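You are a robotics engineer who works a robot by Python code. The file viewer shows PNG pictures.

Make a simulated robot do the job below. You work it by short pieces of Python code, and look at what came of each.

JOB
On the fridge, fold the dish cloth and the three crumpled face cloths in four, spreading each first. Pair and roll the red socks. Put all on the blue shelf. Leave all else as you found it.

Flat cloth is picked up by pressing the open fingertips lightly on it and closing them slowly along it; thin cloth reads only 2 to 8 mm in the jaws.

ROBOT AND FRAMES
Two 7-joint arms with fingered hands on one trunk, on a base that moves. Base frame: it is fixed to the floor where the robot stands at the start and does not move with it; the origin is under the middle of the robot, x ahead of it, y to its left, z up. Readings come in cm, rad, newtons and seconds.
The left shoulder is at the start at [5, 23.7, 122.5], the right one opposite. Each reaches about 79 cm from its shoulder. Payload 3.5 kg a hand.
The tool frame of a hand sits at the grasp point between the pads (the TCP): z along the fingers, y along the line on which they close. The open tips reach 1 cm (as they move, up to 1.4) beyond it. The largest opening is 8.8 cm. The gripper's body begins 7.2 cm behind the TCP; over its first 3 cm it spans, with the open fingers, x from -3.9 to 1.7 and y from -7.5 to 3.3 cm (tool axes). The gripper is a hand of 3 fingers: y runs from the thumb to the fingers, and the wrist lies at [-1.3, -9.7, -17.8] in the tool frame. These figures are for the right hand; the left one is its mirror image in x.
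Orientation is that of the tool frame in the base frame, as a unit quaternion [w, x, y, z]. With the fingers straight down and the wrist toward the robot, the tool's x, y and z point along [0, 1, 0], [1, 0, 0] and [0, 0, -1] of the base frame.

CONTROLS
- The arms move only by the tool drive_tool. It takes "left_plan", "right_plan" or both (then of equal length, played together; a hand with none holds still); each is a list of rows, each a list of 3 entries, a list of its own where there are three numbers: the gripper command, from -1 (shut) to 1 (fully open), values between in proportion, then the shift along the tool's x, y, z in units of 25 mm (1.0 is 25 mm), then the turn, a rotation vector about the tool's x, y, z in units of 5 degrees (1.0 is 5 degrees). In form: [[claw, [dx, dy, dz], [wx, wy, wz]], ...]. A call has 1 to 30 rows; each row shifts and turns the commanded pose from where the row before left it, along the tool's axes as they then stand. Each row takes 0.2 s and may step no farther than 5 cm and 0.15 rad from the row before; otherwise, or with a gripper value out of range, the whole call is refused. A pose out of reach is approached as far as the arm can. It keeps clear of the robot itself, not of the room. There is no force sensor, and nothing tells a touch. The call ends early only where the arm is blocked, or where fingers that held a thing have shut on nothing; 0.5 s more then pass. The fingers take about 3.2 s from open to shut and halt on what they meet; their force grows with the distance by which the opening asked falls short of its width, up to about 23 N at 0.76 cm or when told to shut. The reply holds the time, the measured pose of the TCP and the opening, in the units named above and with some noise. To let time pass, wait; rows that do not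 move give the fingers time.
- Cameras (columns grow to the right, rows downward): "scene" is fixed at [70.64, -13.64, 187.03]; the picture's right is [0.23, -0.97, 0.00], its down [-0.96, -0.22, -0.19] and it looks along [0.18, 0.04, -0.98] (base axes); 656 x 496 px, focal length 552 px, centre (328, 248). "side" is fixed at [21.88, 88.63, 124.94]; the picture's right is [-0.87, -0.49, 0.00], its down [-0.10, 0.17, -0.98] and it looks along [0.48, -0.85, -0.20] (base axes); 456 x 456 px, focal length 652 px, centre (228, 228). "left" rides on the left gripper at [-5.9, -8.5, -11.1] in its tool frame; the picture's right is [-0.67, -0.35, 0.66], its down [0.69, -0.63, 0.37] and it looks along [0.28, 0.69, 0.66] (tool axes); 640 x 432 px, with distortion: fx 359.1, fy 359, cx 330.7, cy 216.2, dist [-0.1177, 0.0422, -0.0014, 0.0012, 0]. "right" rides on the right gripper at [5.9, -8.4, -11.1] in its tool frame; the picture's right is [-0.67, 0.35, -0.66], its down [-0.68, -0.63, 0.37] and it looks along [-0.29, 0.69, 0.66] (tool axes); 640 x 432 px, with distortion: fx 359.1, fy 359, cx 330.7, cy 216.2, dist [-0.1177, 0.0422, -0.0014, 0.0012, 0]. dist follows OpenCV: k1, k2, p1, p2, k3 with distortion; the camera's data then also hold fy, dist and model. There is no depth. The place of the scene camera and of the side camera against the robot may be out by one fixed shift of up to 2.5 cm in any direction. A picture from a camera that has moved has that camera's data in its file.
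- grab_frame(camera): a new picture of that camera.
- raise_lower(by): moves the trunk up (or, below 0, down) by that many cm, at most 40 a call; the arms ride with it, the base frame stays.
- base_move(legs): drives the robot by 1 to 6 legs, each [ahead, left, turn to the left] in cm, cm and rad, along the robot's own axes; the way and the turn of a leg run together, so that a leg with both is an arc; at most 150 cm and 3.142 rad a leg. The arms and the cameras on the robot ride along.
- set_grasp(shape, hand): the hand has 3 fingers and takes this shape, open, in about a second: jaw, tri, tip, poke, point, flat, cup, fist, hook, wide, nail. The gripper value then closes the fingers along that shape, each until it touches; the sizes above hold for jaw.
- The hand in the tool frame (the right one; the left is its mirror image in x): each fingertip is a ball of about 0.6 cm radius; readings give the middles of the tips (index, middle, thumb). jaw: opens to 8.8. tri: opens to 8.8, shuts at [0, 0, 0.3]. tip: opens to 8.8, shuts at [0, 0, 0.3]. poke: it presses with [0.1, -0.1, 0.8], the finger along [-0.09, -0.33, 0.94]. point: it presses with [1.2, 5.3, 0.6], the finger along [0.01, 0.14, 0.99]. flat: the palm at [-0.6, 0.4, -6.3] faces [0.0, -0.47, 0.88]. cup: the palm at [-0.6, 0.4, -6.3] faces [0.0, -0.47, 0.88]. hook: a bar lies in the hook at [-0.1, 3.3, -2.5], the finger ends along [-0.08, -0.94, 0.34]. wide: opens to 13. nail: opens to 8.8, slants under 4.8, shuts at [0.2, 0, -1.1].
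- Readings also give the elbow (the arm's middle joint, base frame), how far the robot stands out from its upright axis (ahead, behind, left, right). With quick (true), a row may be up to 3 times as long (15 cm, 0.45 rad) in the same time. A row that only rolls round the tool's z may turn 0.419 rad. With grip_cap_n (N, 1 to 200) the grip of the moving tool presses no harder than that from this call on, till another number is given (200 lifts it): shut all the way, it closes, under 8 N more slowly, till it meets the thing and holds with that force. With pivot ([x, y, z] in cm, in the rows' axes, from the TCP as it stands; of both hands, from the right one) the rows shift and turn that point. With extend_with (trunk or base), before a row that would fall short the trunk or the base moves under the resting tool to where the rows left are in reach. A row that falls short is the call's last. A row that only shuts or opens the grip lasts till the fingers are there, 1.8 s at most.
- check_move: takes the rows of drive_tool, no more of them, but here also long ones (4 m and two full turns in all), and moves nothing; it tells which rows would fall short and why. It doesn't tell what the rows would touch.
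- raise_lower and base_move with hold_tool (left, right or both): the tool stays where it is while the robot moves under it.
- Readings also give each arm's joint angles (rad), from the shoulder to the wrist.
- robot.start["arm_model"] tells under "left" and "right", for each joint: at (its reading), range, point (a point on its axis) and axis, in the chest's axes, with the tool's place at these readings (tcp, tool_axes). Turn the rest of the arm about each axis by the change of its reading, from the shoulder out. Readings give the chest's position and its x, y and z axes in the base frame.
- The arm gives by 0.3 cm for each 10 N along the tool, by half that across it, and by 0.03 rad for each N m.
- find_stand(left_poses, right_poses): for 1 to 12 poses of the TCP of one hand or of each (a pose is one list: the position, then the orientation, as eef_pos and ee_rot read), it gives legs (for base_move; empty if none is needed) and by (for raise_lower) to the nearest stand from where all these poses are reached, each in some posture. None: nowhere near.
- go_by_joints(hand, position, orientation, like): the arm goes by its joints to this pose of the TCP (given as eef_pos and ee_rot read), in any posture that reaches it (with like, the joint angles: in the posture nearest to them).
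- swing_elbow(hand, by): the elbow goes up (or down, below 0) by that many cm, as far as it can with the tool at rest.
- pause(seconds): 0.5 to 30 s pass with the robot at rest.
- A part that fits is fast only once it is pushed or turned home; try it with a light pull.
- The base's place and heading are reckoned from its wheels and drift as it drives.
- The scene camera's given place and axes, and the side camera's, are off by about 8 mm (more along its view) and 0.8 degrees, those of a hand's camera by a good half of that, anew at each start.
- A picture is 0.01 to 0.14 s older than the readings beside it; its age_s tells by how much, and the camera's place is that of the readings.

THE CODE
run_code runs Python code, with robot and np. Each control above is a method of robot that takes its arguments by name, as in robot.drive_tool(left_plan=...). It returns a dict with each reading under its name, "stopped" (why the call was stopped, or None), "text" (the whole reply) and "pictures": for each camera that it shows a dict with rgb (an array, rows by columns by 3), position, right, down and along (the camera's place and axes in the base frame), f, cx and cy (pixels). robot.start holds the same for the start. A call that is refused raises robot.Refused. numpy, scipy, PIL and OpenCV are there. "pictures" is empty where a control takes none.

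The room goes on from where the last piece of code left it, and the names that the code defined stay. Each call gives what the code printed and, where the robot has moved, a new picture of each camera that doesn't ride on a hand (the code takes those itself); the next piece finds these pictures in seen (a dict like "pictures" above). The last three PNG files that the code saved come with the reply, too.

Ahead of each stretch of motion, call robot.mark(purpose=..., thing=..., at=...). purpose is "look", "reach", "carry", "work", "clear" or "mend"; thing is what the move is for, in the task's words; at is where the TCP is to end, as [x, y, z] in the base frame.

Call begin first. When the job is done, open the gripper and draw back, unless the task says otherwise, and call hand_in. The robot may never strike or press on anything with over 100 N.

Request:
begin()

```text
The code runs in /workdir/runs/start0.
time: 0.0
left_eef_pos: [53.53, 16.71, 115.41]
left_ee_rot: [0.001, 0.707, 0.708, 0.001]
left_width: 8.76
left_shape: jaw
left_fingertips: [[-0.53, 4.88, 0.2], [0.88, 5.07, 0.36], [0.0, -4.93, 0.14]]
left_joint angles: [1.171, -0.241, 0.454, 1.834, 0.782, -2.838, 1.002]
left_elbow: [29.5, 12.2, 108.9]
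right_eef_pos: [48.91, -27.39, 101.47]
right_ee_rot: [-0.001, 0.706, 0.708, -0.001]
right_width: 8.76
right_shape: jaw
right_fingertips: [[0.51, 4.82, 0.22], [-0.89, 5.02, 0.34], [0.06, -4.98, 0.07]]
right_joint angles: [0.548, 0.321, 0.14, 2.063, 1.216, -2.428, 1.086]
right_elbow: [20.6, -32.1, 97.7]
trunk travel left (down, up): [-29.2, 16.2]
robot x, y, heading: [0.17, -0.19, 0.0]
stands out: [60.0, 23.0, 32.0, 38.0]
chest position: [-0.51, -0.09, 121.68]
chest axes: [[0.9973, 0.0001, -0.074], [0.0, 1.0, 0.0008], [0.074, -0.0008, 0.9973]]
at 0 s; pictures: scene, side
```

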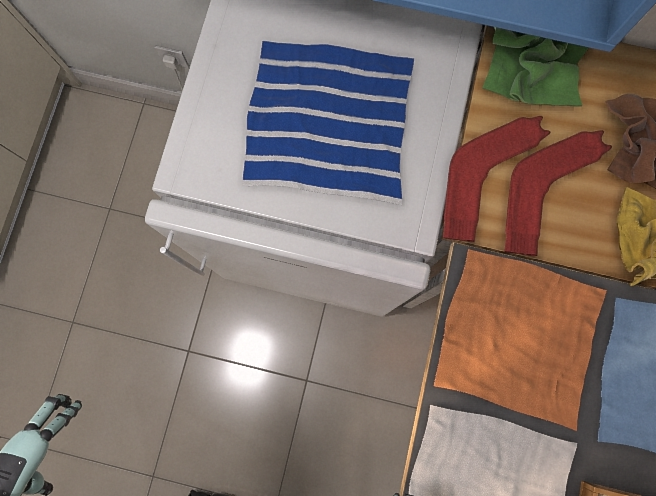

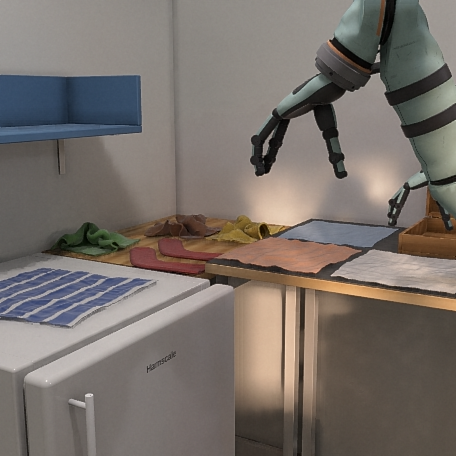

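```python
from PIL import Image
import cv2
print(robot.start.keys())
print(robot.start['arm_model'])
P={}
for c in ['scene','side','left','right']:
    r=robot.grab_frame(camera=c)
    p=r['pictures'][c]; P[c]=p
    print(c,{k:v for k,v in p.items() if k!='rgb'})
Image.fromarray(P['scene']['rgb']).resize((1312,992),Image.LANCZOS).save('scene.png')
Image.fromarray(P['side']['rgb']).resize((1368,1368),Image.LANCZOS).save('side.png')
Image.fromarray(np.vstack([P['left']['rgb'],P['right']['rgb']])).resize((960,1296),Image.LANCZOS).save('hands.png')
```

```text
dict_keys(['stopped', 'text', 'time', 'left_eef_pos', 'left_ee_rot', 'left_width', 'left_shape', 'left_fingertips', 'left_joint angles', 'left_elbow', 'right_eef_pos', 'right_ee_rot', 'right_width', 'right_shape', 'right_fingertips', 'right_joint angles', 'right_elbow', 'trunk travel left (down, up)', 'robot x, y, heading', 'stands out', 'chest position', 'chest axes', 'pictures', 'arm_model'])
{'left': {'at': [1.17094, -0.2412, 0.45413, 1.83486, 0.78243, -2.83738, 1.00147], 'range': [[-1.15192, 2.96706], [-0.40143, 2.56563], [-2.56563, 2.56563], [0.03491, 2.51327], [-2.86234, 2.86234], [-2.86234, 2.86234], [-3.00197, 3.00197]], 'point': [[3.65, 17.39, 0.09], [5.48, 23.77, 1.25], [12.63, 20.21, -2.98], [30.9, 12.32, -10.49], [36.54, 13.51, -2.82], [42.96, 18.16, 14.93], [46.6, 18.16, 10.81]], 'axis': [[0.0008, -0.9556, -0.2948], [0.3867, -0.2716, 0.8813], [-0.7908, 0.3939, 0.4684], [-0.2566, -0.9082, 0.3306], [-0.33, -0.2391, -0.9132], [-0.8772, -0.4677, -0.1083], [-0.6628, 0.0003, 0.7488]], 'slides': [False, False, False, False, False, False, False], 'tcp': [54.02, 16.88, -2.03], 'tool_axes': [[-0.0009, 1.0, -0.0012], [0.9969, 0.001, 0.0786], [0.0786, -0.0012, -0.9969]]}, 'right': {'at': [0.54734, 0.32184, 0.13945, 2.06333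, 1.21615, -2.4281, 1.08507], 'range': [[-1.15192, 2.96706], [-0.40143, 2.56563], [-2.56563, 2.56563], [0.03491, 2.51327], [-2.86234, 2.86234], [-2.86234, 2.86234], [-3.00197, 3.00197]], 'point': [[3.65, -17.21, 0.11], [4.69, -23.86, 0.4], [9.41, -26.33, -6.89], [22.85, -32.05, -22.36], [29.86, -31.36, -15.85], [39.49, -28.49, 0.79], [43.12, -28.49, -3.34]], 'axis': [[-0.0009, -0.9551, 0.2962], [-0.8526, -0.1541, -0.4994], [0.5225, -0.2737, -0.8075], [-0.1306, -0.9616, 0.2415], [0.4953, 0.1477, 0.856], [0.9059, -0.4033, 0.1297], [0.6596, -0.0004, -0.7516]], 'slides': [False, False, False, False, False, False, False], 'tcp': [50.48, -27.23, -16.22], 'tool_axes': [[-0.0009, 1.0, -0.0013], [0.9972, 0.001, 0.0744], [0.0744, -0.0012, -0.9972]]}}
scene {'position': array([ 70.64, -13.64, 187.03]), 'right': array([ 0.2257, -0.9742,  0.    ]), 'down': array([-0.9569, -0.2217, -0.1876]), 'along': array([ 0.1828,  0.0424, -0.9822]), 'f': 551.6, 'cx': 328.0, 'cy': 248.0, 'age_s': 0.026}
side {'position': array([ 21.88,  88.63, 124.94]), 'right': array([-0.8706, -0.492 ,  0.    ]), 'down': array([-0.0974,  0.1723, -0.9802]), 'along': array([ 0.4823, -0.8534, -0.1979]), 'f': 652.4, 'cx': 228.0, 'cy': 228.0, 'age_s': 0.039}
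left {'position': array([ 45.04,  10.77, 126.41]), 'right': array([-0.3451, -0.6712, -0.6561]), 'down': array([-0.6288,  0.6843, -0.3693]), 'along': array([ 0.6969,  0.2851, -0.6581]), 'f': 359.1, 'cx': 330.7, 'cy': 216.2, 'fy': 359.0, 'dist': array([-0.1177,  0.0422, -0.0014,  0.0012,  0.    ]), 'model': 'radial', 'age_s': 0.025}
right {'position': array([ 40.51, -21.48, 112.52]), 'right': array([ 0.3495, -0.6687,  0.6564]), 'down': array([-0.6288, -0.6867, -0.3648]), 'along': array([ 0.6947, -0.2853, -0.6603]), 'f': 359.1, 'cx': 330.7, 'cy': 216.2, 'fy': 359.0, 'dist': array([-0.1177,  0.0422, -0.0014,  0.0012,  0.    ]), 'model': 'radial', 'age_s': 0.02}
at 0 s; pictures: scene.png, side.png, hands.png
```

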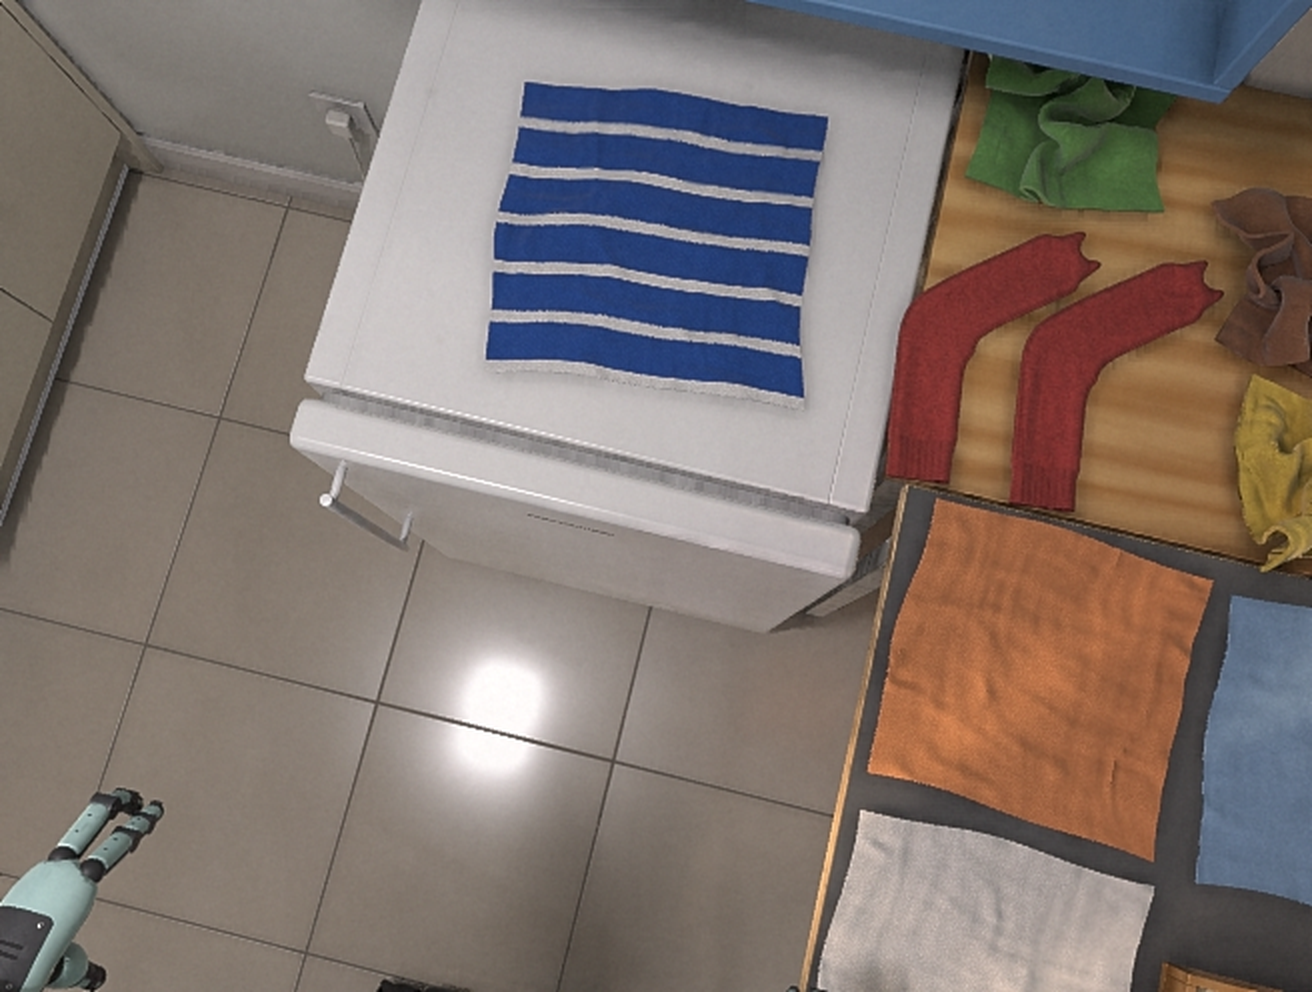

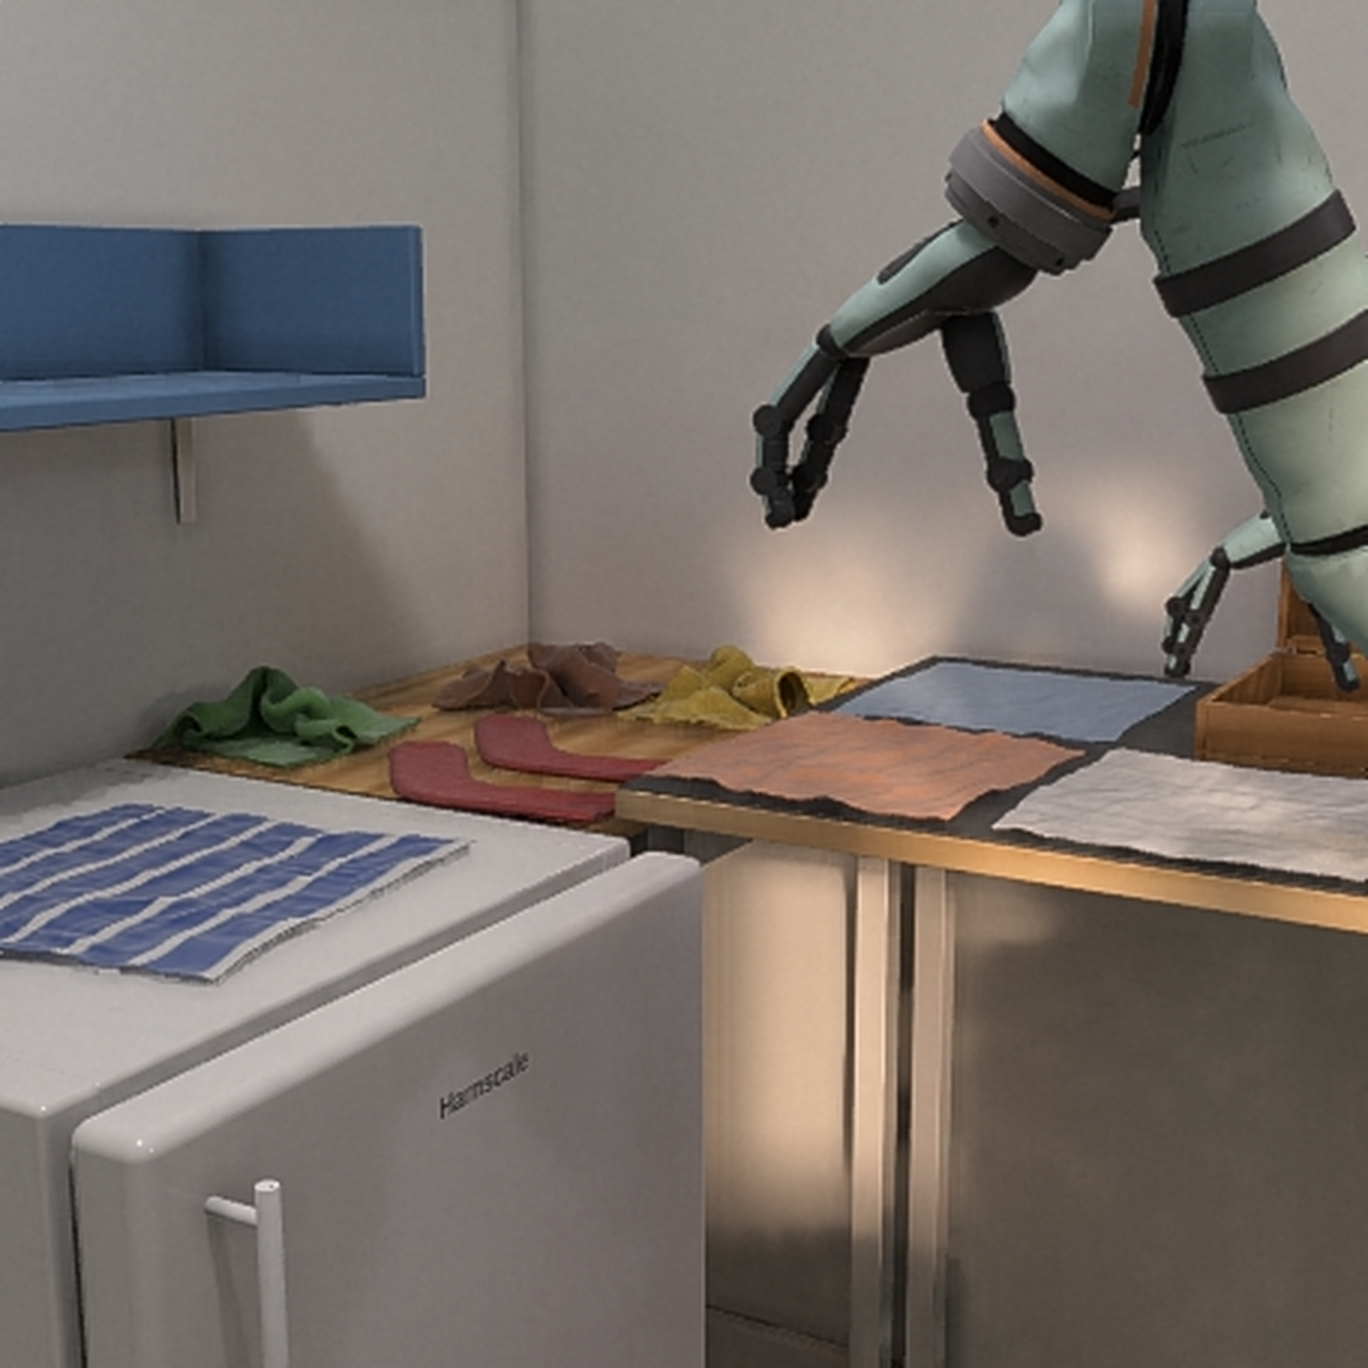

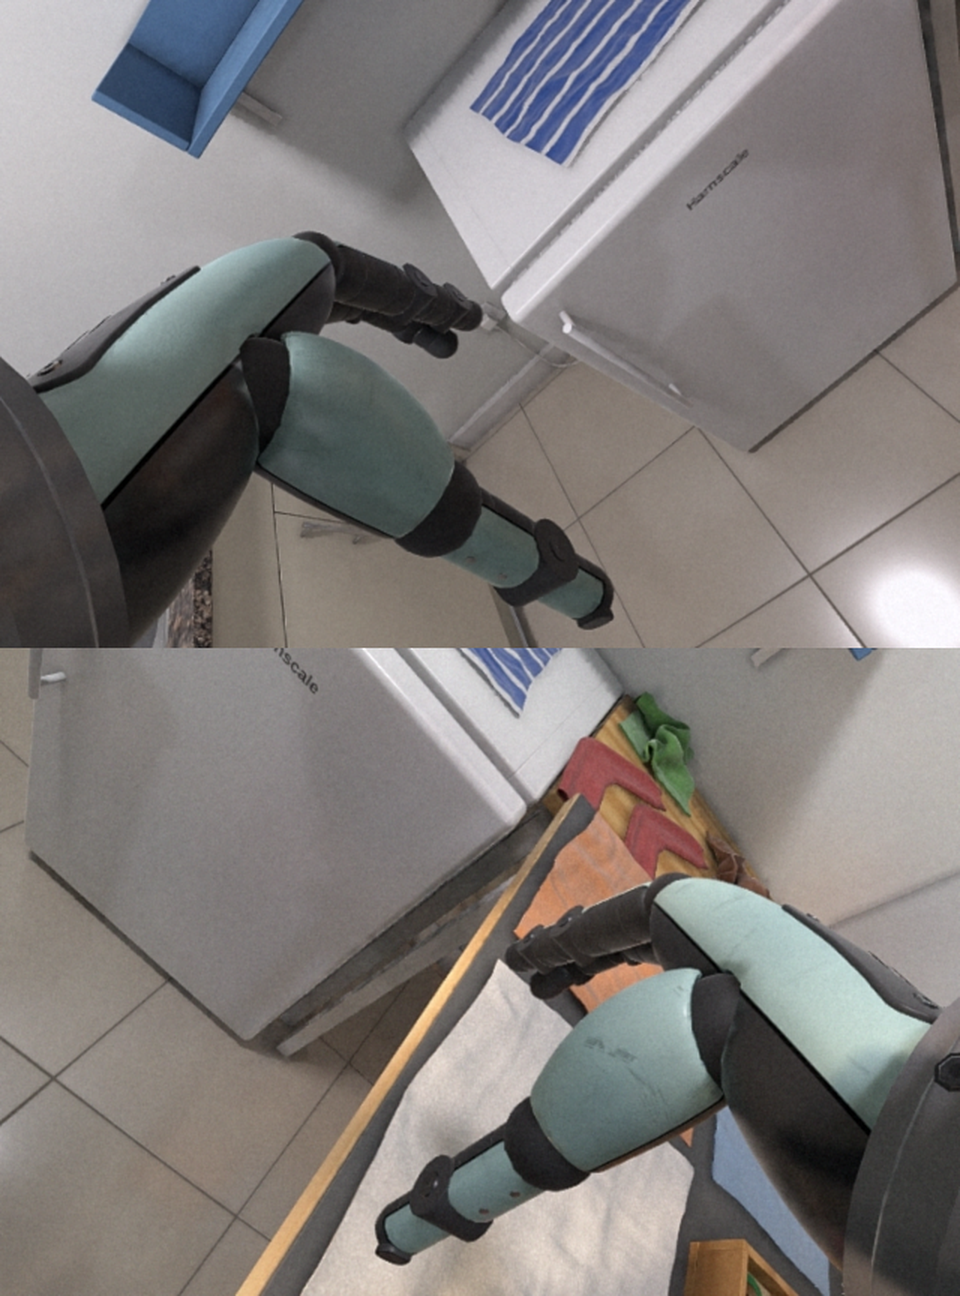

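```python
from scipy.spatial.transform import Rotation as Rot
np.set_printoptions(precision=2,suppress=True,linewidth=160)
def ray(p,u,v):
    if 'dist' in p:
        K=np.array([[p['f'],0,p['cx']],[0,p['fy'],p['cy']],[0,0,1]])
        xy=cv2.undistortPointsIter(np.array([[[u,v]]],float),K,np.array(p['dist']),None,None,(3,50,1e-8))[0,0]
    else: xy=np.array([(u-p['cx'])/p['f'],(v-p['cy'])/p['f']])
    d=xy[0]*np.array(p['right'])+xy[1]*np.array(p['down'])+np.array(p['along'])
    return np.array(p['position'],float),d/np.linalg.norm(d)
def onz(p,u,v,z):
    o,d=ray(p,u,v); return o+d*(z-o[2])/d[2]
def proj(p,X):
    X=np.atleast_2d(np.array(X,float))-np.array(p['position'])
    c=np.stack([X@p['right'],X@p['down'],X@p['along']],1)
    x,y=c[:,0]/c[:,2],c[:,1]/c[:,2]
    if 'dist' in p:
        k1,k2,p1,p2,k3=p['dist']; r2=x*x+y*y; k=1+k1*r2+k2*r2*r2
        x,y=x*k+2*p1*x*y+p2*(r2+2*x*x), y*k+p1*(r2+2*y*y)+2*p2*x*y
    return np.stack([x*p['f']+p['cx'],y*p.get('fy',p['f'])+p['cy']],1)
def tri(*obs):
    A=np.zeros((3,3));b=np.zeros(3);R=[]
    for p,u,v in obs:
        o,d=ray(p,u,v);M=np.eye(3)-np.outer(d,d);A+=M;b+=M@o;R.append((o,M))
    X=np.linalg.solve(A,b); return X,np.array([np.linalg.norm(M@(X-o)) for o,M in R])
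S=lambda u,v:(P['scene'],u/2,v/2); D=lambda u,v:(P['side'],u/3,v/3)
L=lambda u,v:(P['left'],u/1.5,v/1.5); R_=lambda u,v:(P['right'],u/1.5,(v-648)/1.5)
pts={'dish FL':[S(486,372),D(215,982),L(569,166)],'dish FR':[S(804,408),D(470,843),R_(522,715)],'dish BR':[S(828,117),D(125,805)],'dish BL':[S(525,83),L(471,107)],
'fr FL':[S(305,379),D(40,1110),L(496,291)],'fr FR':[S(868,513),D(628,840),R_(514,779)],
'handle':[S(327,500),D(267,1185),L(565,316)],
'counter c':[S(905,485),D(617,790),R_(579,795)],
'shelf R bottom':[S(1222,102),D(424,396)],
'white c':[S(861,811),D(992,826),R_(501,960)],
'orange c':[S(868,772),D(960,820),R_(515,933)],
'green FR':[S(1164,211),D(420,720)],'green FL':[S(967,176),D(285,768)],
}
for k,v in pts.items():
    print(k,*tri(*v), '| 2 fixed', tri(*v[:2])[0])
```

```text
dish FL [97.43  9.61 86.24] [0.44 0.17 0.56] | 2 fixed [97.52  9.23 86.07]
dish FR [100.91 -20.68  86.14] [0.33 0.28 0.35] | 2 fixed [101.   -20.88  86.25]
dish BR [130.99 -17.23  85.95] [0.14 0.14] | 2 fixed [130.99 -17.23  85.95]
dish BL [127.85  13.5   85.76] [0.36 0.36] | 2 fixed [127.85  13.5   85.76]
fr FL [92.98 26.28 85.46] [0.26 0.32 0.4 ] | 2 fixed [93.16 26.09 85.61]
fr FR [ 91.9  -26.83  85.79] [2.06 0.52 2.37] | 2 fixed [ 92.61 -28.77  85.7 ]
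handle [82.98 21.74 82.9 ] [0.5  0.54 0.88] | 2 fixed [82.68 21.81 82.38]
counter c [ 95.09 -30.97  88.23] [0.33 0.42 0.62] | 2 fixed [ 95.17 -31.19  88.59]
shelf R bottom [120.48 -42.79 116.19] [0.28 0.28] | 2 fixed [120.48 -42.79 116.19]
white c [ 66.2  -32.03  89.47] [0.63 0.17 0.65] | 2 fixed [ 66.28 -32.57  89.49]
orange c [ 69.07 -32.05  89.52] [0.64 0.44 0.77] | 2 fixed [ 69.15 -32.73  89.45]
green FR [128.33 -51.17  86.41] [0.16 0.16] | 2 fixed [128.33 -51.17  86.41]
green FL [127.7  -31.85  86.16] [0.09 0.09] | 2 fixed [127.7  -31.85  86.16]
at 0 s; pictures: none, as the robot has not moved
```

```python
from PIL import ImageDraw
def ortho(p,z,x0,x1,y0,y1,s=10,grid=10,marks=None):
    # image: up = +x, left=+y
    xs=np.arange(x1,x0,-1/s); ys=np.arange(y1,y0,-1/s)
    X,Y=np.meshgrid(xs,ys,indexing='ij')
    W=np.stack([X.ravel(),Y.ravel(),np.full(X.size,z)],1)
    uv=proj(p,W)
    c=(W-p['position']); dep=c@p['along']; bad=(dep<=0)|(np.hypot(c@p['right'],c@p['down'])>1.5*dep)
    uv[bad]=-10
    uv=uv.reshape(X.shape+(2,)).astype(np.float32)
    im=cv2.remap(np.ascontiguousarray(p['rgb']),uv[...,0],uv[...,1],cv2.INTER_CUBIC)
    if not grid: return im
    im=Image.fromarray(im); d=ImageDraw.Draw(im,'RGBA')
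    for x in range(int(np.ceil(x0/grid)*grid),int(x1)+1,grid):
        d.line([(0,(x1-x)*s),(im.size[0],(x1-x)*s)],fill=(0,255,255,70)); d.text((2,(x1-x)*s),str(x),fill=(255,255,0))
    for y in range(int(np.ceil(y0/grid)*grid),int(y1)+1,grid):
        d.line([((y1-y)*s,0),((y1-y)*s,im.size[1])],fill=(0,255,255,70)); d.text(((y1-y)*s+2,2),str(y),fill=(255,255,0))
    for m in (marks or []):
        u,v=(y1-m[1])*s,(x1-m[0])*s; d.ellipse([u-3,v-3,u+3,v+3],outline=(255,0,255),width=2)
    return im
ortho(P['scene'],85.7,55,155,-85,45,10).save('o.png')
ortho(P['side'],85.7,80,155,-105,35,10).save('o2.png')
print(tri(D(424,228),S(1312,20)) , onz(P['scene'],390,0,118),onz(P['scene'],607,45,118))
def onx(p,u,v,x):
    o,d=ray(p,u,v); return o+d*(x-o[0])/d[0]
def ony(p,u,v,y):
    o,d=ray(p,u,v); return o+d*(y-o[1])/d[1]
for uv in [(424,396),(424,378),(422,228),(0,430),(0,408)]: print(uv,onx(*D(*uv),120.5))
for uv in [(203,372),(200,232)]: print(uv,ony(*D(*uv),-41.5))
for uv in [(199,156),(187,151),(93,98)]: print(uv,onx(*L(*uv),120.5))
for uv in [(128,45),(191,88)]: print(uv,onx(*L(*uv),143))
print(onz(*L(408,135),85.5),onz(*D(128,758),85.5),onz(*D(528,645),85.5))
print(onz(*S(140,150),5),onz(*S(350,195),5),onz(*S(130,170),0),onz(*S(0,525),0), onz(*S(770,632),0))
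```

```text
(array([118.26, -41.46, 129.4 ]), array([0.94, 0.94])) [119.72 -11.14 118.  ] [119.71 -41.52 118.  ]
(424, 396) [120.5  -42.38 116.3 ]
(424, 378) [120.5  -42.45 117.76]
(422, 228) [120.5  -42.7  129.78]
(0, 430) [120.5    1.78 116.22]
(0, 408) [120.5    1.66 117.59]
(203, 372) [143.76 -41.5  117.81]
(200, 232) [143.33 -41.5  129.74]
(199, 156) [120.5   41.56 115.53]
(187, 151) [120.5   41.78 117.07]
(93, 98) [120.5   41.81 128.64]
(128, 45) [143.    40.76 128.67]
(191, 88) [143.    41.15 118.7 ]
[141.09  25.72  85.5 ] [143.73 -30.07  85.5 ] [144.3  -92.16  85.5 ]
[145.03  98.25   5.  ] [145.19  59.31   5.  ] [142.88 101.88   0.  ] [ 75.08 103.05   0.  ] [ 87.04 -29.57   0.  ]
at 0 s; pictures: o.png, o2.png
```

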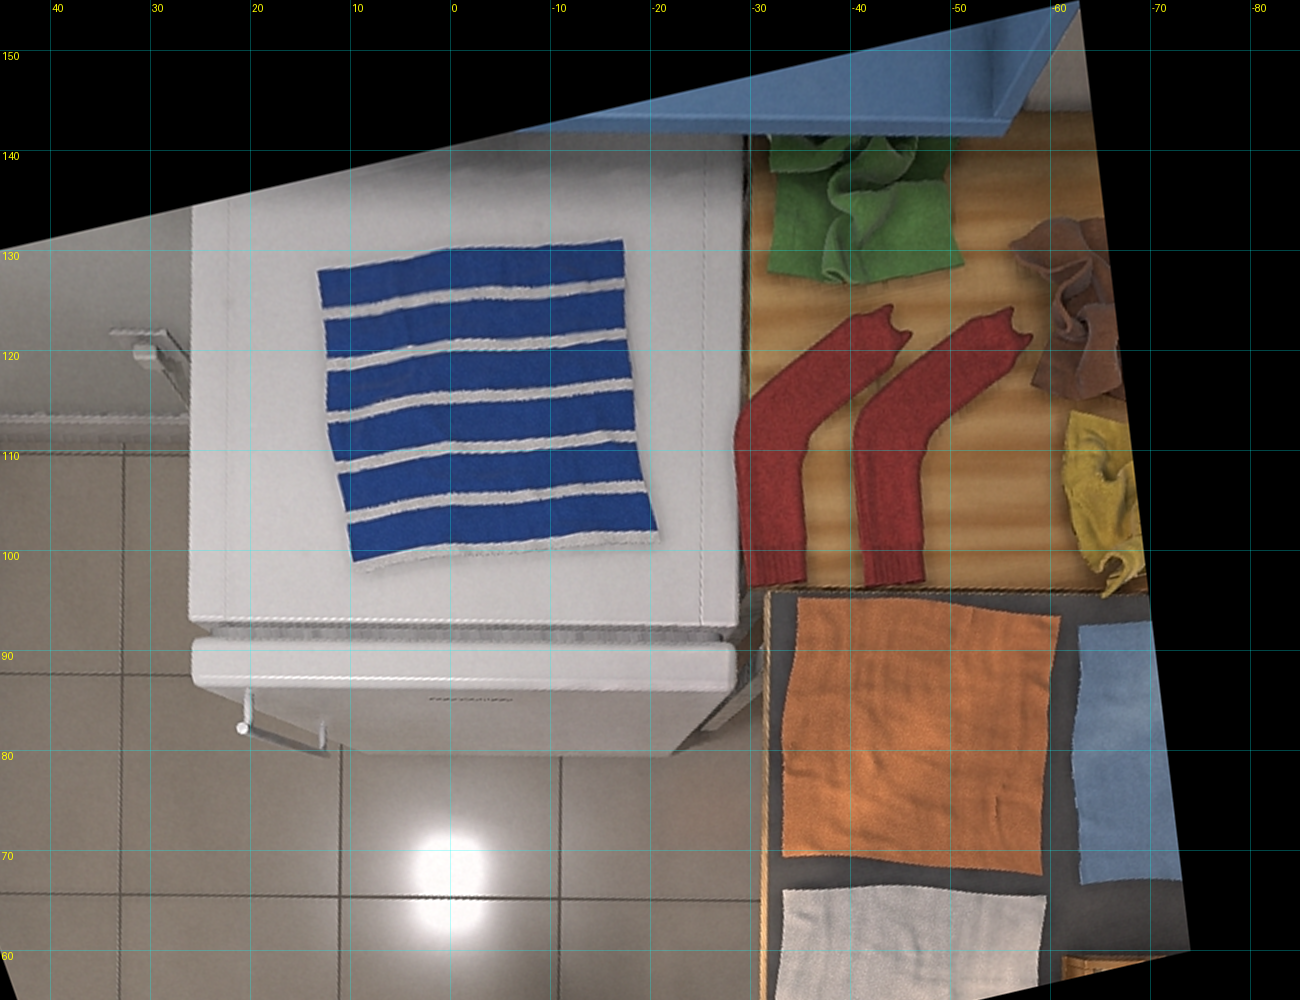

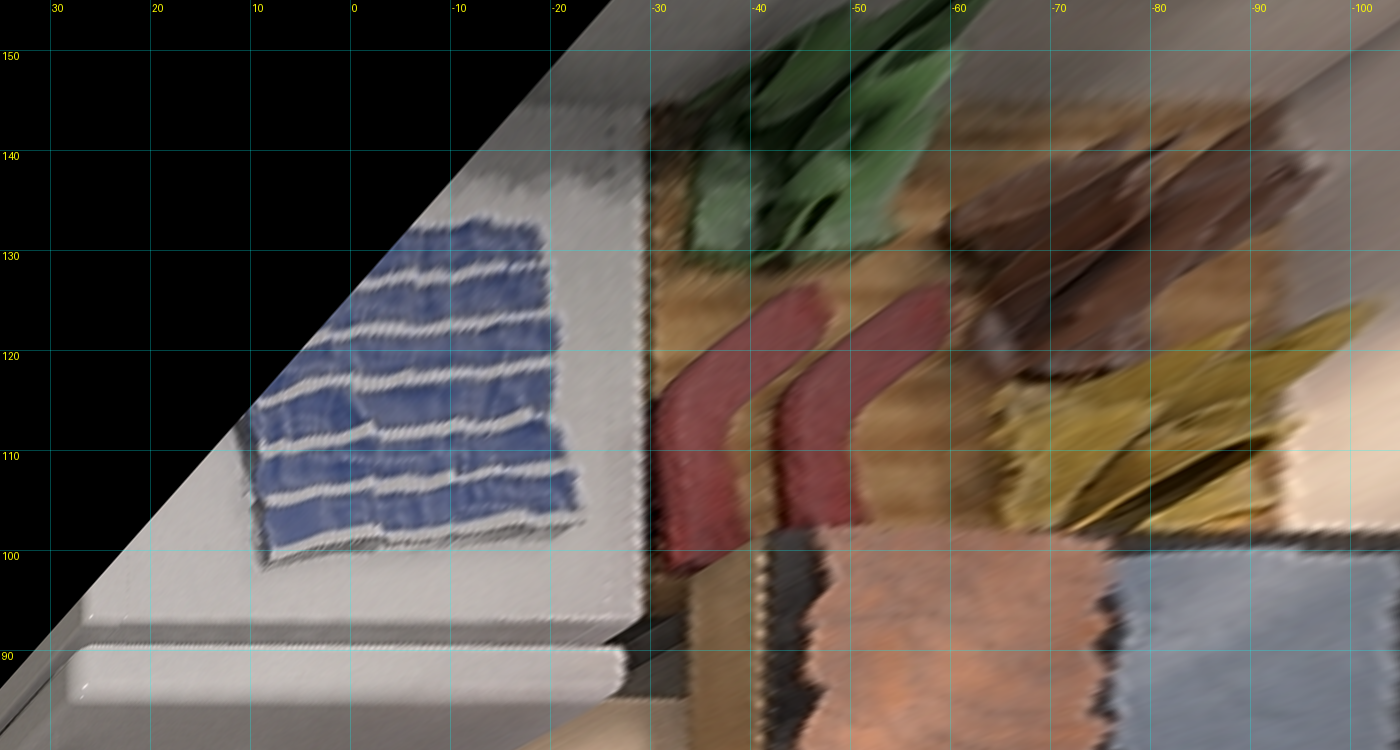

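```python
import time
R0=np.array([[0,1,0],[1,0,0],[0,0,-1]],float).T
def ori(yaw=0,tilt=0,roll=0):
    # yaw about base z; tilt>0: fingers point toward tool +y; roll about tool y
    return Rot.from_euler('z',yaw,degrees=True).as_matrix()@R0@Rot.from_euler('x',-tilt,degrees=True).as_matrix()@Rot.from_euler('y',roll,degrees=True).as_matrix()
def quat(R):
    q=Rot.from_matrix(R).as_quat(); return [float(q[3]),float(q[0]),float(q[1]),float(q[2])]
def mat(q): return Rot.from_quat([q[1],q[2],q[3],q[0]]).as_matrix()
def pose(p,R): return [float(a) for a in p]+quat(R)
print(ori(0,30))
def fs(l=None,r=None):
    kw={}
    if l: kw['left_poses']=l
    if r: kw['right_poses']=r
    o=robot.find_stand(**kw); print(o['text']); return o
fs([pose([127,11,86],ori(0)),pose([99,8,88],ori(0))],[pose([129,-15,86],ori(0)),pose([102,-19,88],ori(0))])
fs([pose([127,11,86],ori(-60)),pose([99,8,88],ori(-60))],[pose([129,-15,86],ori(60)),pose([102,-19,88],ori(60))])
fs(None,[pose([120,-62,86],ori(-40))])
fs(None,[pose([120,-62,88],ori(-40,30))])
fs(None,[pose([128,-33,86],ori(0))])
fs([pose([130,20,120],ori(0,20))])
print(onz(*S(420,982),20),onz(*S(420,982),30),onz(*S(420,982),10))
```

```text
[[ 0.    0.87  0.5 ]
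 [ 1.    0.    0.  ]
 [ 0.    0.5  -0.87]]
legs: [[60.0, 7.5, 0.0]]
by: -20.0
legs: [[60.0, 0.0, 0.0]]
by: -20.0
legs: [[60.0, -7.5, 0.0]]
by: -20.0
legs: [[52.5, -7.5, 0.0]]
by: -20.0
legs: [[60.0, -7.5, 0.0]]
by: -20.0
legs: [[52.5, 0.0, 0.0], [0.0, 0.0, -0.524]]
by: 0.0
[25.62 10.38 20.  ] [28.31  8.94 30.  ] [22.92 11.82 10.  ]
at 0 s; pictures: scene, side
```

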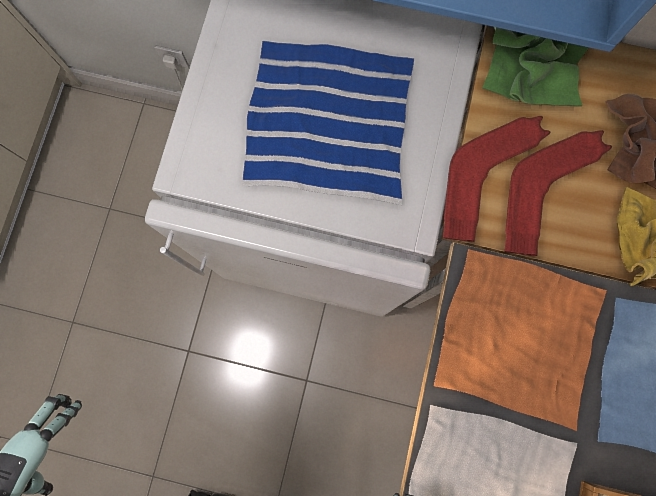

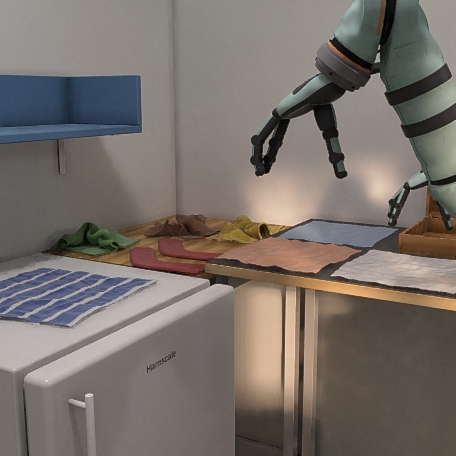

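```python
AM=robot.start['arm_model']
def fk(h,q):
    m=AM[h]; Rr=np.eye(3); t=np.zeros(3); pts=[]
    for i in range(7):
        p=np.array(m['point'][i]); a=np.array(m['axis'][i]); a=a/np.linalg.norm(a)
        pts.append(Rr@p+t)
        Ri=Rot.from_rotvec(a*(q[i]-m['at'][i])).as_matrix()
        t=t+Rr@(p-Ri@p); Rr=Rr@Ri
    return Rr@np.array(m['tcp'])+t, Rr@np.array(m['tool_axes']).T, np.array(pts)
st=robot.start
def chest(st): return np.array(st['chest position']),np.array(st['chest axes']).T
c,C=chest(st)
for h in ['left','right']:
    p,Rr,pts=fk(h,st[h+'_joint angles']); print(c+C@p,st[h+'_eef_pos']); print((C@pts.T).T+c)
    print((np.array(AM[h]['tool_axes'])@(pts-p).T).T)
    print(fk(h,np.zeros(7))[2], fk(h,np.zeros(7))[0])
for x in [100,105,110,115,120,125,130,135,140]:
    print(x,robot.find_stand(right_poses=[pose([x,-15,86],ori(0))])['text'].replace('\n',' '),'|',robot.find_stand(right_poses=[pose([x,-15,120],ori(0,30))])['text'].replace('\n',' '))
o=robot.check_move(right_plan=[[1,[0,8,0],[0,0,0]],[1,[0,8,0],[0,0,0]]]); print(o)
```

```text
[ 53.22  16.81 115.66] [53.53, 16.71, 115.41]
[[  3.14  17.3  121.51]
 [  5.05  23.68 122.54]
 [ 11.87  20.13 117.79]
 [ 29.53  12.25 108.94]
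 [ 35.73  13.43 116.17]
 [ 43.46  18.05 133.4 ]
 [ 46.78  18.06 129.02]]
[[  0.54 -50.05  -6.09]
 [  6.92 -48.13  -7.11]
 [  3.36 -41.33  -2.33]
 [ -4.54 -23.72   6.6 ]
 [ -3.36 -17.49  -0.6 ]
 [  1.25  -9.67 -17.79]
 [  1.26  -6.37 -13.39]]
[[  3.65  17.39   0.09]
 [  3.65  24.13   0.08]
 [  3.68  24.12  -8.95]
 [  6.62  24.11 -30.02]
 [  3.76  24.1  -39.18]
 [  3.82  24.09 -58.62]
 [  3.83  24.08 -64.11]] [  0.92  22.8  -78.65]
[ 48.65 -27.28 101.77] [48.91, -27.39, 101.47]
[[  3.14 -17.3  121.51]
 [  4.2  -23.95 121.71]
 [  8.37 -26.41 114.09]
 [ 20.64 -32.09  97.67]
 [ 28.11 -31.41 103.64]
 [ 38.94 -28.57 119.54]
 [ 42.26 -28.57 115.15]]
[[ 10.02 -45.49 -19.76]
 [  3.37 -44.44 -19.97]
 [  0.91 -40.27 -12.34]
 [ -4.78 -28.02   4.09]
 [ -4.12 -20.54  -1.89]
 [ -1.29  -9.7  -17.77]
 [ -1.29  -6.39 -13.39]]
[[  3.65 -17.21   0.11]
 [  3.66 -23.95   0.12]
 [  3.68 -23.95  -8.91]
 [  6.62 -23.98 -29.99]
 [  3.76 -23.98 -39.14]
 [  3.82 -23.99 -58.58]
 [  3.84 -24.   -64.08]] [  0.91 -22.74 -78.62]
100 legs: [[37.5, 0.0, 0.0]] by: -10.0 | legs: [[37.5, 0.0, 0.0]] by: 0.0
105 legs: [[37.5, 0.0, 0.0]] by: -20.0 | legs: [[37.5, 7.5, 0.0]] by: 0.0
110 legs: [[52.5, 7.5, 0.0]] by: 0.0 | legs: [[45.0, 0.0, 0.0]] by: 0.0
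115 legs: [[52.5, 0.0, 0.0]] by: -10.0 | legs: [[52.5, 0.0, 0.0]] by: 0.0
120 legs: [[52.5, 0.0, 0.0]] by: -20.0 | legs: [[52.5, 7.5, 0.0]] by: 0.0
125 legs: [[60.0, 0.0, 0.0]] by: -20.0 | legs: [[60.0, 0.0, 0.0]] by: 0.0
130 legs: [[52.5, 0.0, 0.0], [0.0, 0.0, 0.524]] by: -20.0 | legs: [[52.5, 0.0, 0.0], [0.0, 0.0, 0.524]] by: 0.0
135 legs: [[52.5, -7.5, 0.0], [0.0, 0.0, 1.047]] by: -20.0 | legs: [[52.5, 0.0, 0.0], [0.0, 0.0, 1.047]] by: 0.0
140 legs: [[60.0, -15.0, 0.0], [0.0, 0.0, 1.571]] by: -10.0 | legs: [[52.5, -7.5, 0.0], [0.0, 0.0, 1.047]] by: 0.0
{'stopped': None, 'text': 'right hand would fall short: row 2 (row 2: the arm is stretched; short by 15.2 cm and 0.0 rad; no clear posture reaches the last pose from here; it does with the base 20.0 cm ahead and 0.0 to the left; with extend_with the robot looks for a place from which the rows are in reach)\nright fingertips at the last pose, as now bent (base frame): [[93.7, -26.8, 101.4], [93.8, -28.2, 101.3], [83.8, -27.3, 101.5]]', 'right hand would fall short': 'row 2 (row 2: the arm is stretched; short by 15.2 cm and 0.0 rad; no clear posture reaches the last pose from here; it does with the base 20.0 cm ahead and 0.0 to the left; with extend_with the robot looks for a place from which the rows are in reach)', 'right fingertips at the last pose, as now bent (base frame)': [[93.7, -26.8, 101.4], [93.8, -28.2, 101.3], [83.8, -27.3, 101.5]], 'pictures': {}}
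at 0 s; pictures: scene, side
```

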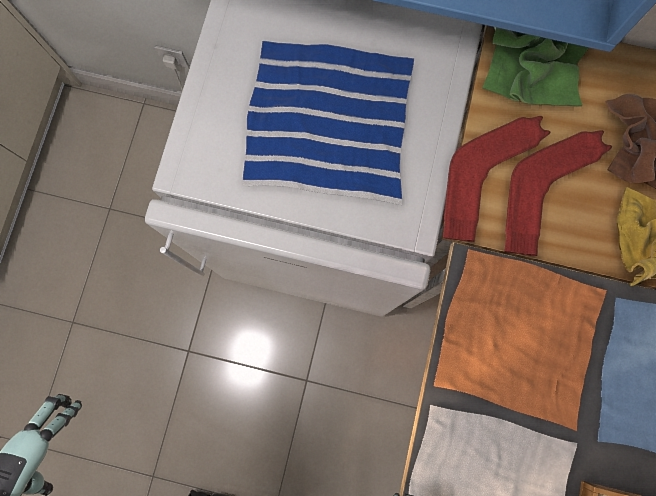

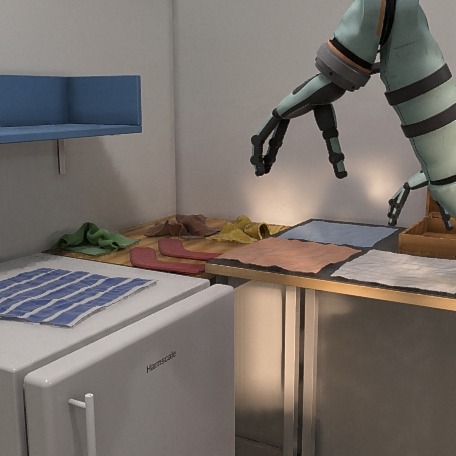

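```python
from scipy.spatial.transform import Slerp
from scipy.interpolate import PchipInterpolator
ST=dict(robot.start)
CMD={h:[np.array(ST[h+'_eef_pos'],float),mat(ST[h+'_ee_rot']),1.0] for h in ['left','right']}
def G(w): return float(np.clip(w/4.4-1,-1,1))
def upd(o):
    for k,v in o.items():
        if k!='pictures': ST[k]=v
def sync(hs=('left','right')):
    for h in hs: CMD[h][0]=np.array(ST[h+'_eef_pos'],float); CMD[h][1]=mat(ST[h+'_ee_rot'])
def show(hs=('left','right')):
    print('t',ST['time'],'stopped',ST['stopped'],'base',ST['robot x, y, heading'],'chest',ST['chest position'])
    for h in hs:
        e=np.degrees(Rot.from_matrix(mat(ST[h+'_ee_rot'])@CMD[h][1].T).as_rotvec())
        print(' ',h,np.array(ST[h+'_eef_pos']),'err',np.array(ST[h+'_eef_pos'])-CMD[h][0],'rot',e.round(1),'w',ST[h+'_width'],'elb',ST[h+'_elbow'],'q',np.array(ST[h+'_joint angles']))
def tips(h): return np.array(ST[h+'_eef_pos'])+np.array(ST[h+'_fingertips'])@mat(ST[h+'_ee_rot']).T
def mkrows(h,poses):
    p0,Rp,_=CMD[h]; rows=[]
    for p,Rr,g in poses:
        d=Rp.T@(np.array(p)-p0)/2.5; w=np.degrees(Rot.from_matrix(Rp.T@Rr).as_rotvec())/5
        rows.append([float(g),[float(a) for a in d],[float(a) for a in w]]); p0,Rp=np.array(p,float),Rr
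    return rows
def plan(left=None,right=None,v=3.5,w=7.0,ease=True,nmin=1):
    # keys: (p,R,g) with None = keep; both hands need the same number of keys
    K={}
    for h,ks in (('left',left),('right',right)):
        if ks is None: continue
        cur=list(CMD[h]); out=[tuple(cur)]
        for k in ks:
            k=list(k)+[None]*(3-len(k))
            cur=[np.array(k[0],float) if k[0] is not None else cur[0],k[1] if k[1] is not None else cur[1],k[2] if k[2] is not None else cur[2]]
            out.append(tuple(cur))
        K[h]=out
    n=len(next(iter(K.values()))); T=[0]
    for i in range(1,n):
        T.append(T[-1]+max(0.3,max(max(np.linalg.norm(k[i][0]-k[i-1][0])/v,np.degrees(Rot.from_matrix(k[i][1]@k[i-1][1].T).magnitude())/w) for k in K.values())))
    T=np.array(T); N=max(nmin,int(np.ceil(T[-1]+(1.5 if ease else 0))))
    while True:
        sp=np.ones(N)
        if ease and N>=4: sp[0]=sp[-1]=0.4; sp[1]=sp[-2]=0.85
        s=np.minimum(np.cumsum(sp)/sp.sum()*T[-1],T[-1]); res={}; ok=True
        for h,k in K.items():
            ps=PchipInterpolator(T,np.array([a[0] for a in k]))(s)
            Rs=Slerp(T,Rot.from_matrix(np.array([a[1] for a in k])))(s).as_matrix()
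            gs=[k[min(n-1,int(np.searchsorted(T,x-1e-9)))][2] for x in s]
            res[h]=list(zip(ps,Rs,gs))
            for r in mkrows(h,res[h]):
                if np.linalg.norm(r[1])*2.5>4.9 or np.radians(np.linalg.norm(r[2])*5)>0.147: ok=False
        if ok: return res
        N+=1
def play(res,**kw):
    N=len(next(iter(res.values()))); nch=int(np.ceil(N/30)); step=int(np.ceil(N/nch))
    for i in range(0,N,step):
        a={h+'_plan':mkrows(h,r[i:i+step]) for h,r in res.items()}
        o=robot.drive_tool(**a,**kw); upd(o)
        for h,r in res.items(): CMD[h]=list(r[i:i+step][-1])
        if o['stopped']:
            print('STOPPED',o['stopped']); show(list(res)); sync(list(res)); return False
    return True
def chk(res):
    N=len(next(iter(res.values()))); idx=sorted(set(np.linspace(0,N-1,min(N,30)).round().astype(int)))
    o=robot.check_move(**{h+'_plan':mkrows(h,[r[i] for i in idx]) for h,r in res.items()})
    bad='fall short' in o['text'] and any('fall short' in k for k in o)
    if bad: print(o['text'])
    return not bad
def move(left=None,right=None,check=True,kw={},**k):
    res=plan(left,right,**k)
    if check and not chk(res): raise RuntimeError('would fall short')
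    return play(res,**kw)
def cam(c):
    o=robot.grab_frame(camera=c); P[c]=o['pictures'][c]; return P[c]
def big(p,name,s=2,box=None):
    im=Image.fromarray(p['rgb'])
    if box: im=im.crop(box)
    im.resize((int(im.size[0]*s),int(im.size[1]*s)),Image.LANCZOS).save(name)
P0=dict(P)
t0=time.time()
robot.mark(purpose='reach',thing='dish cloth',at=[125.6,10.7,86])
move(left=[([55,12,100],ori(-45),G(4.5))],right=[([55,-16,100],ori(45),G(4.5))]); show()
o=robot.base_move(legs=[[38,0,0]]); upd(o); sync(); print(o['text']); print(time.time()-t0)
big(cam('scene'),'scene.png'); big(cam('side'),'side.png')
P1={c:cam(c) for c in ['left','right']}
Image.fromarray(np.vstack([P['left']['rgb'],P['right']['rgb']])).resize((960,1296),Image.LANCZOS).save('hands.png')
```

```text
t 2.8 stopped None base [0.17, -0.19, 0.0] chest [-0.48, -0.02, 121.69]
  left [ 54.89  12.13 100.14] err [-0.11  0.13  0.14] rot [ 0.2 -0.2  0. ] w 4.48 elb [26.5, 27.5, 101.4] q [ 0.79  0.24 -0.07  1.64  1.32 -2.06  0.39]
  right [ 54.94 -15.98 100.18] err [-0.06  0.02  0.18] rot [-0.1  0.  -0. ] w 4.46 elb [26.1, -29.0, 101.3] q [ 0.76  0.27  0.01  1.64  1.39 -2.11  0.35]
time: 5.2
left_eef_pos: [92.48, 11.91, 100.01]
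left_ee_rot: [-0.001, 0.925, 0.381, 0.0]
left_width: 4.48
left_shape: jaw
left_fingertips: [[-0.55, 2.75, 0.34], [0.84, 2.77, 0.31], [0.06, -2.83, 0.15]]
left_joint angles: [0.782, 0.237, -0.066, 1.653, 1.328, -2.07, 0.401]
left_elbow: [63.9, 27.5, 101.3]
right_eef_pos: [92.33, -16.16, 100.09]
right_ee_rot: [-0.001, 0.385, 0.923, -0.001]
right_width: 4.46
right_shape: jaw
right_fingertips: [[0.53, 2.8, 0.34], [-0.87, 2.82, 0.32], [-0.02, -2.92, 0.12]]
right_joint angles: [0.759, 0.276, 0.012, 1.658, 1.396, -2.121, 0.358]
right_elbow: [63.1, -29.1, 101.2]
trunk travel left (down, up): [-29.2, 16.2]
robot x, y, heading: [37.31, -0.06, -0.006]
stands out: [60.0, 23.0, 34.0, 35.0]
chest position: [37.37, 0.06, 121.69]
chest axes: [[0.9969, -0.0053, -0.0787], [0.0053, 1.0, 0.0001], [0.0787, -0.0005, 0.9969]]
3.736379384994507
at 5 s; pictures: scene, side, scene.png, side.png, hands.png
```

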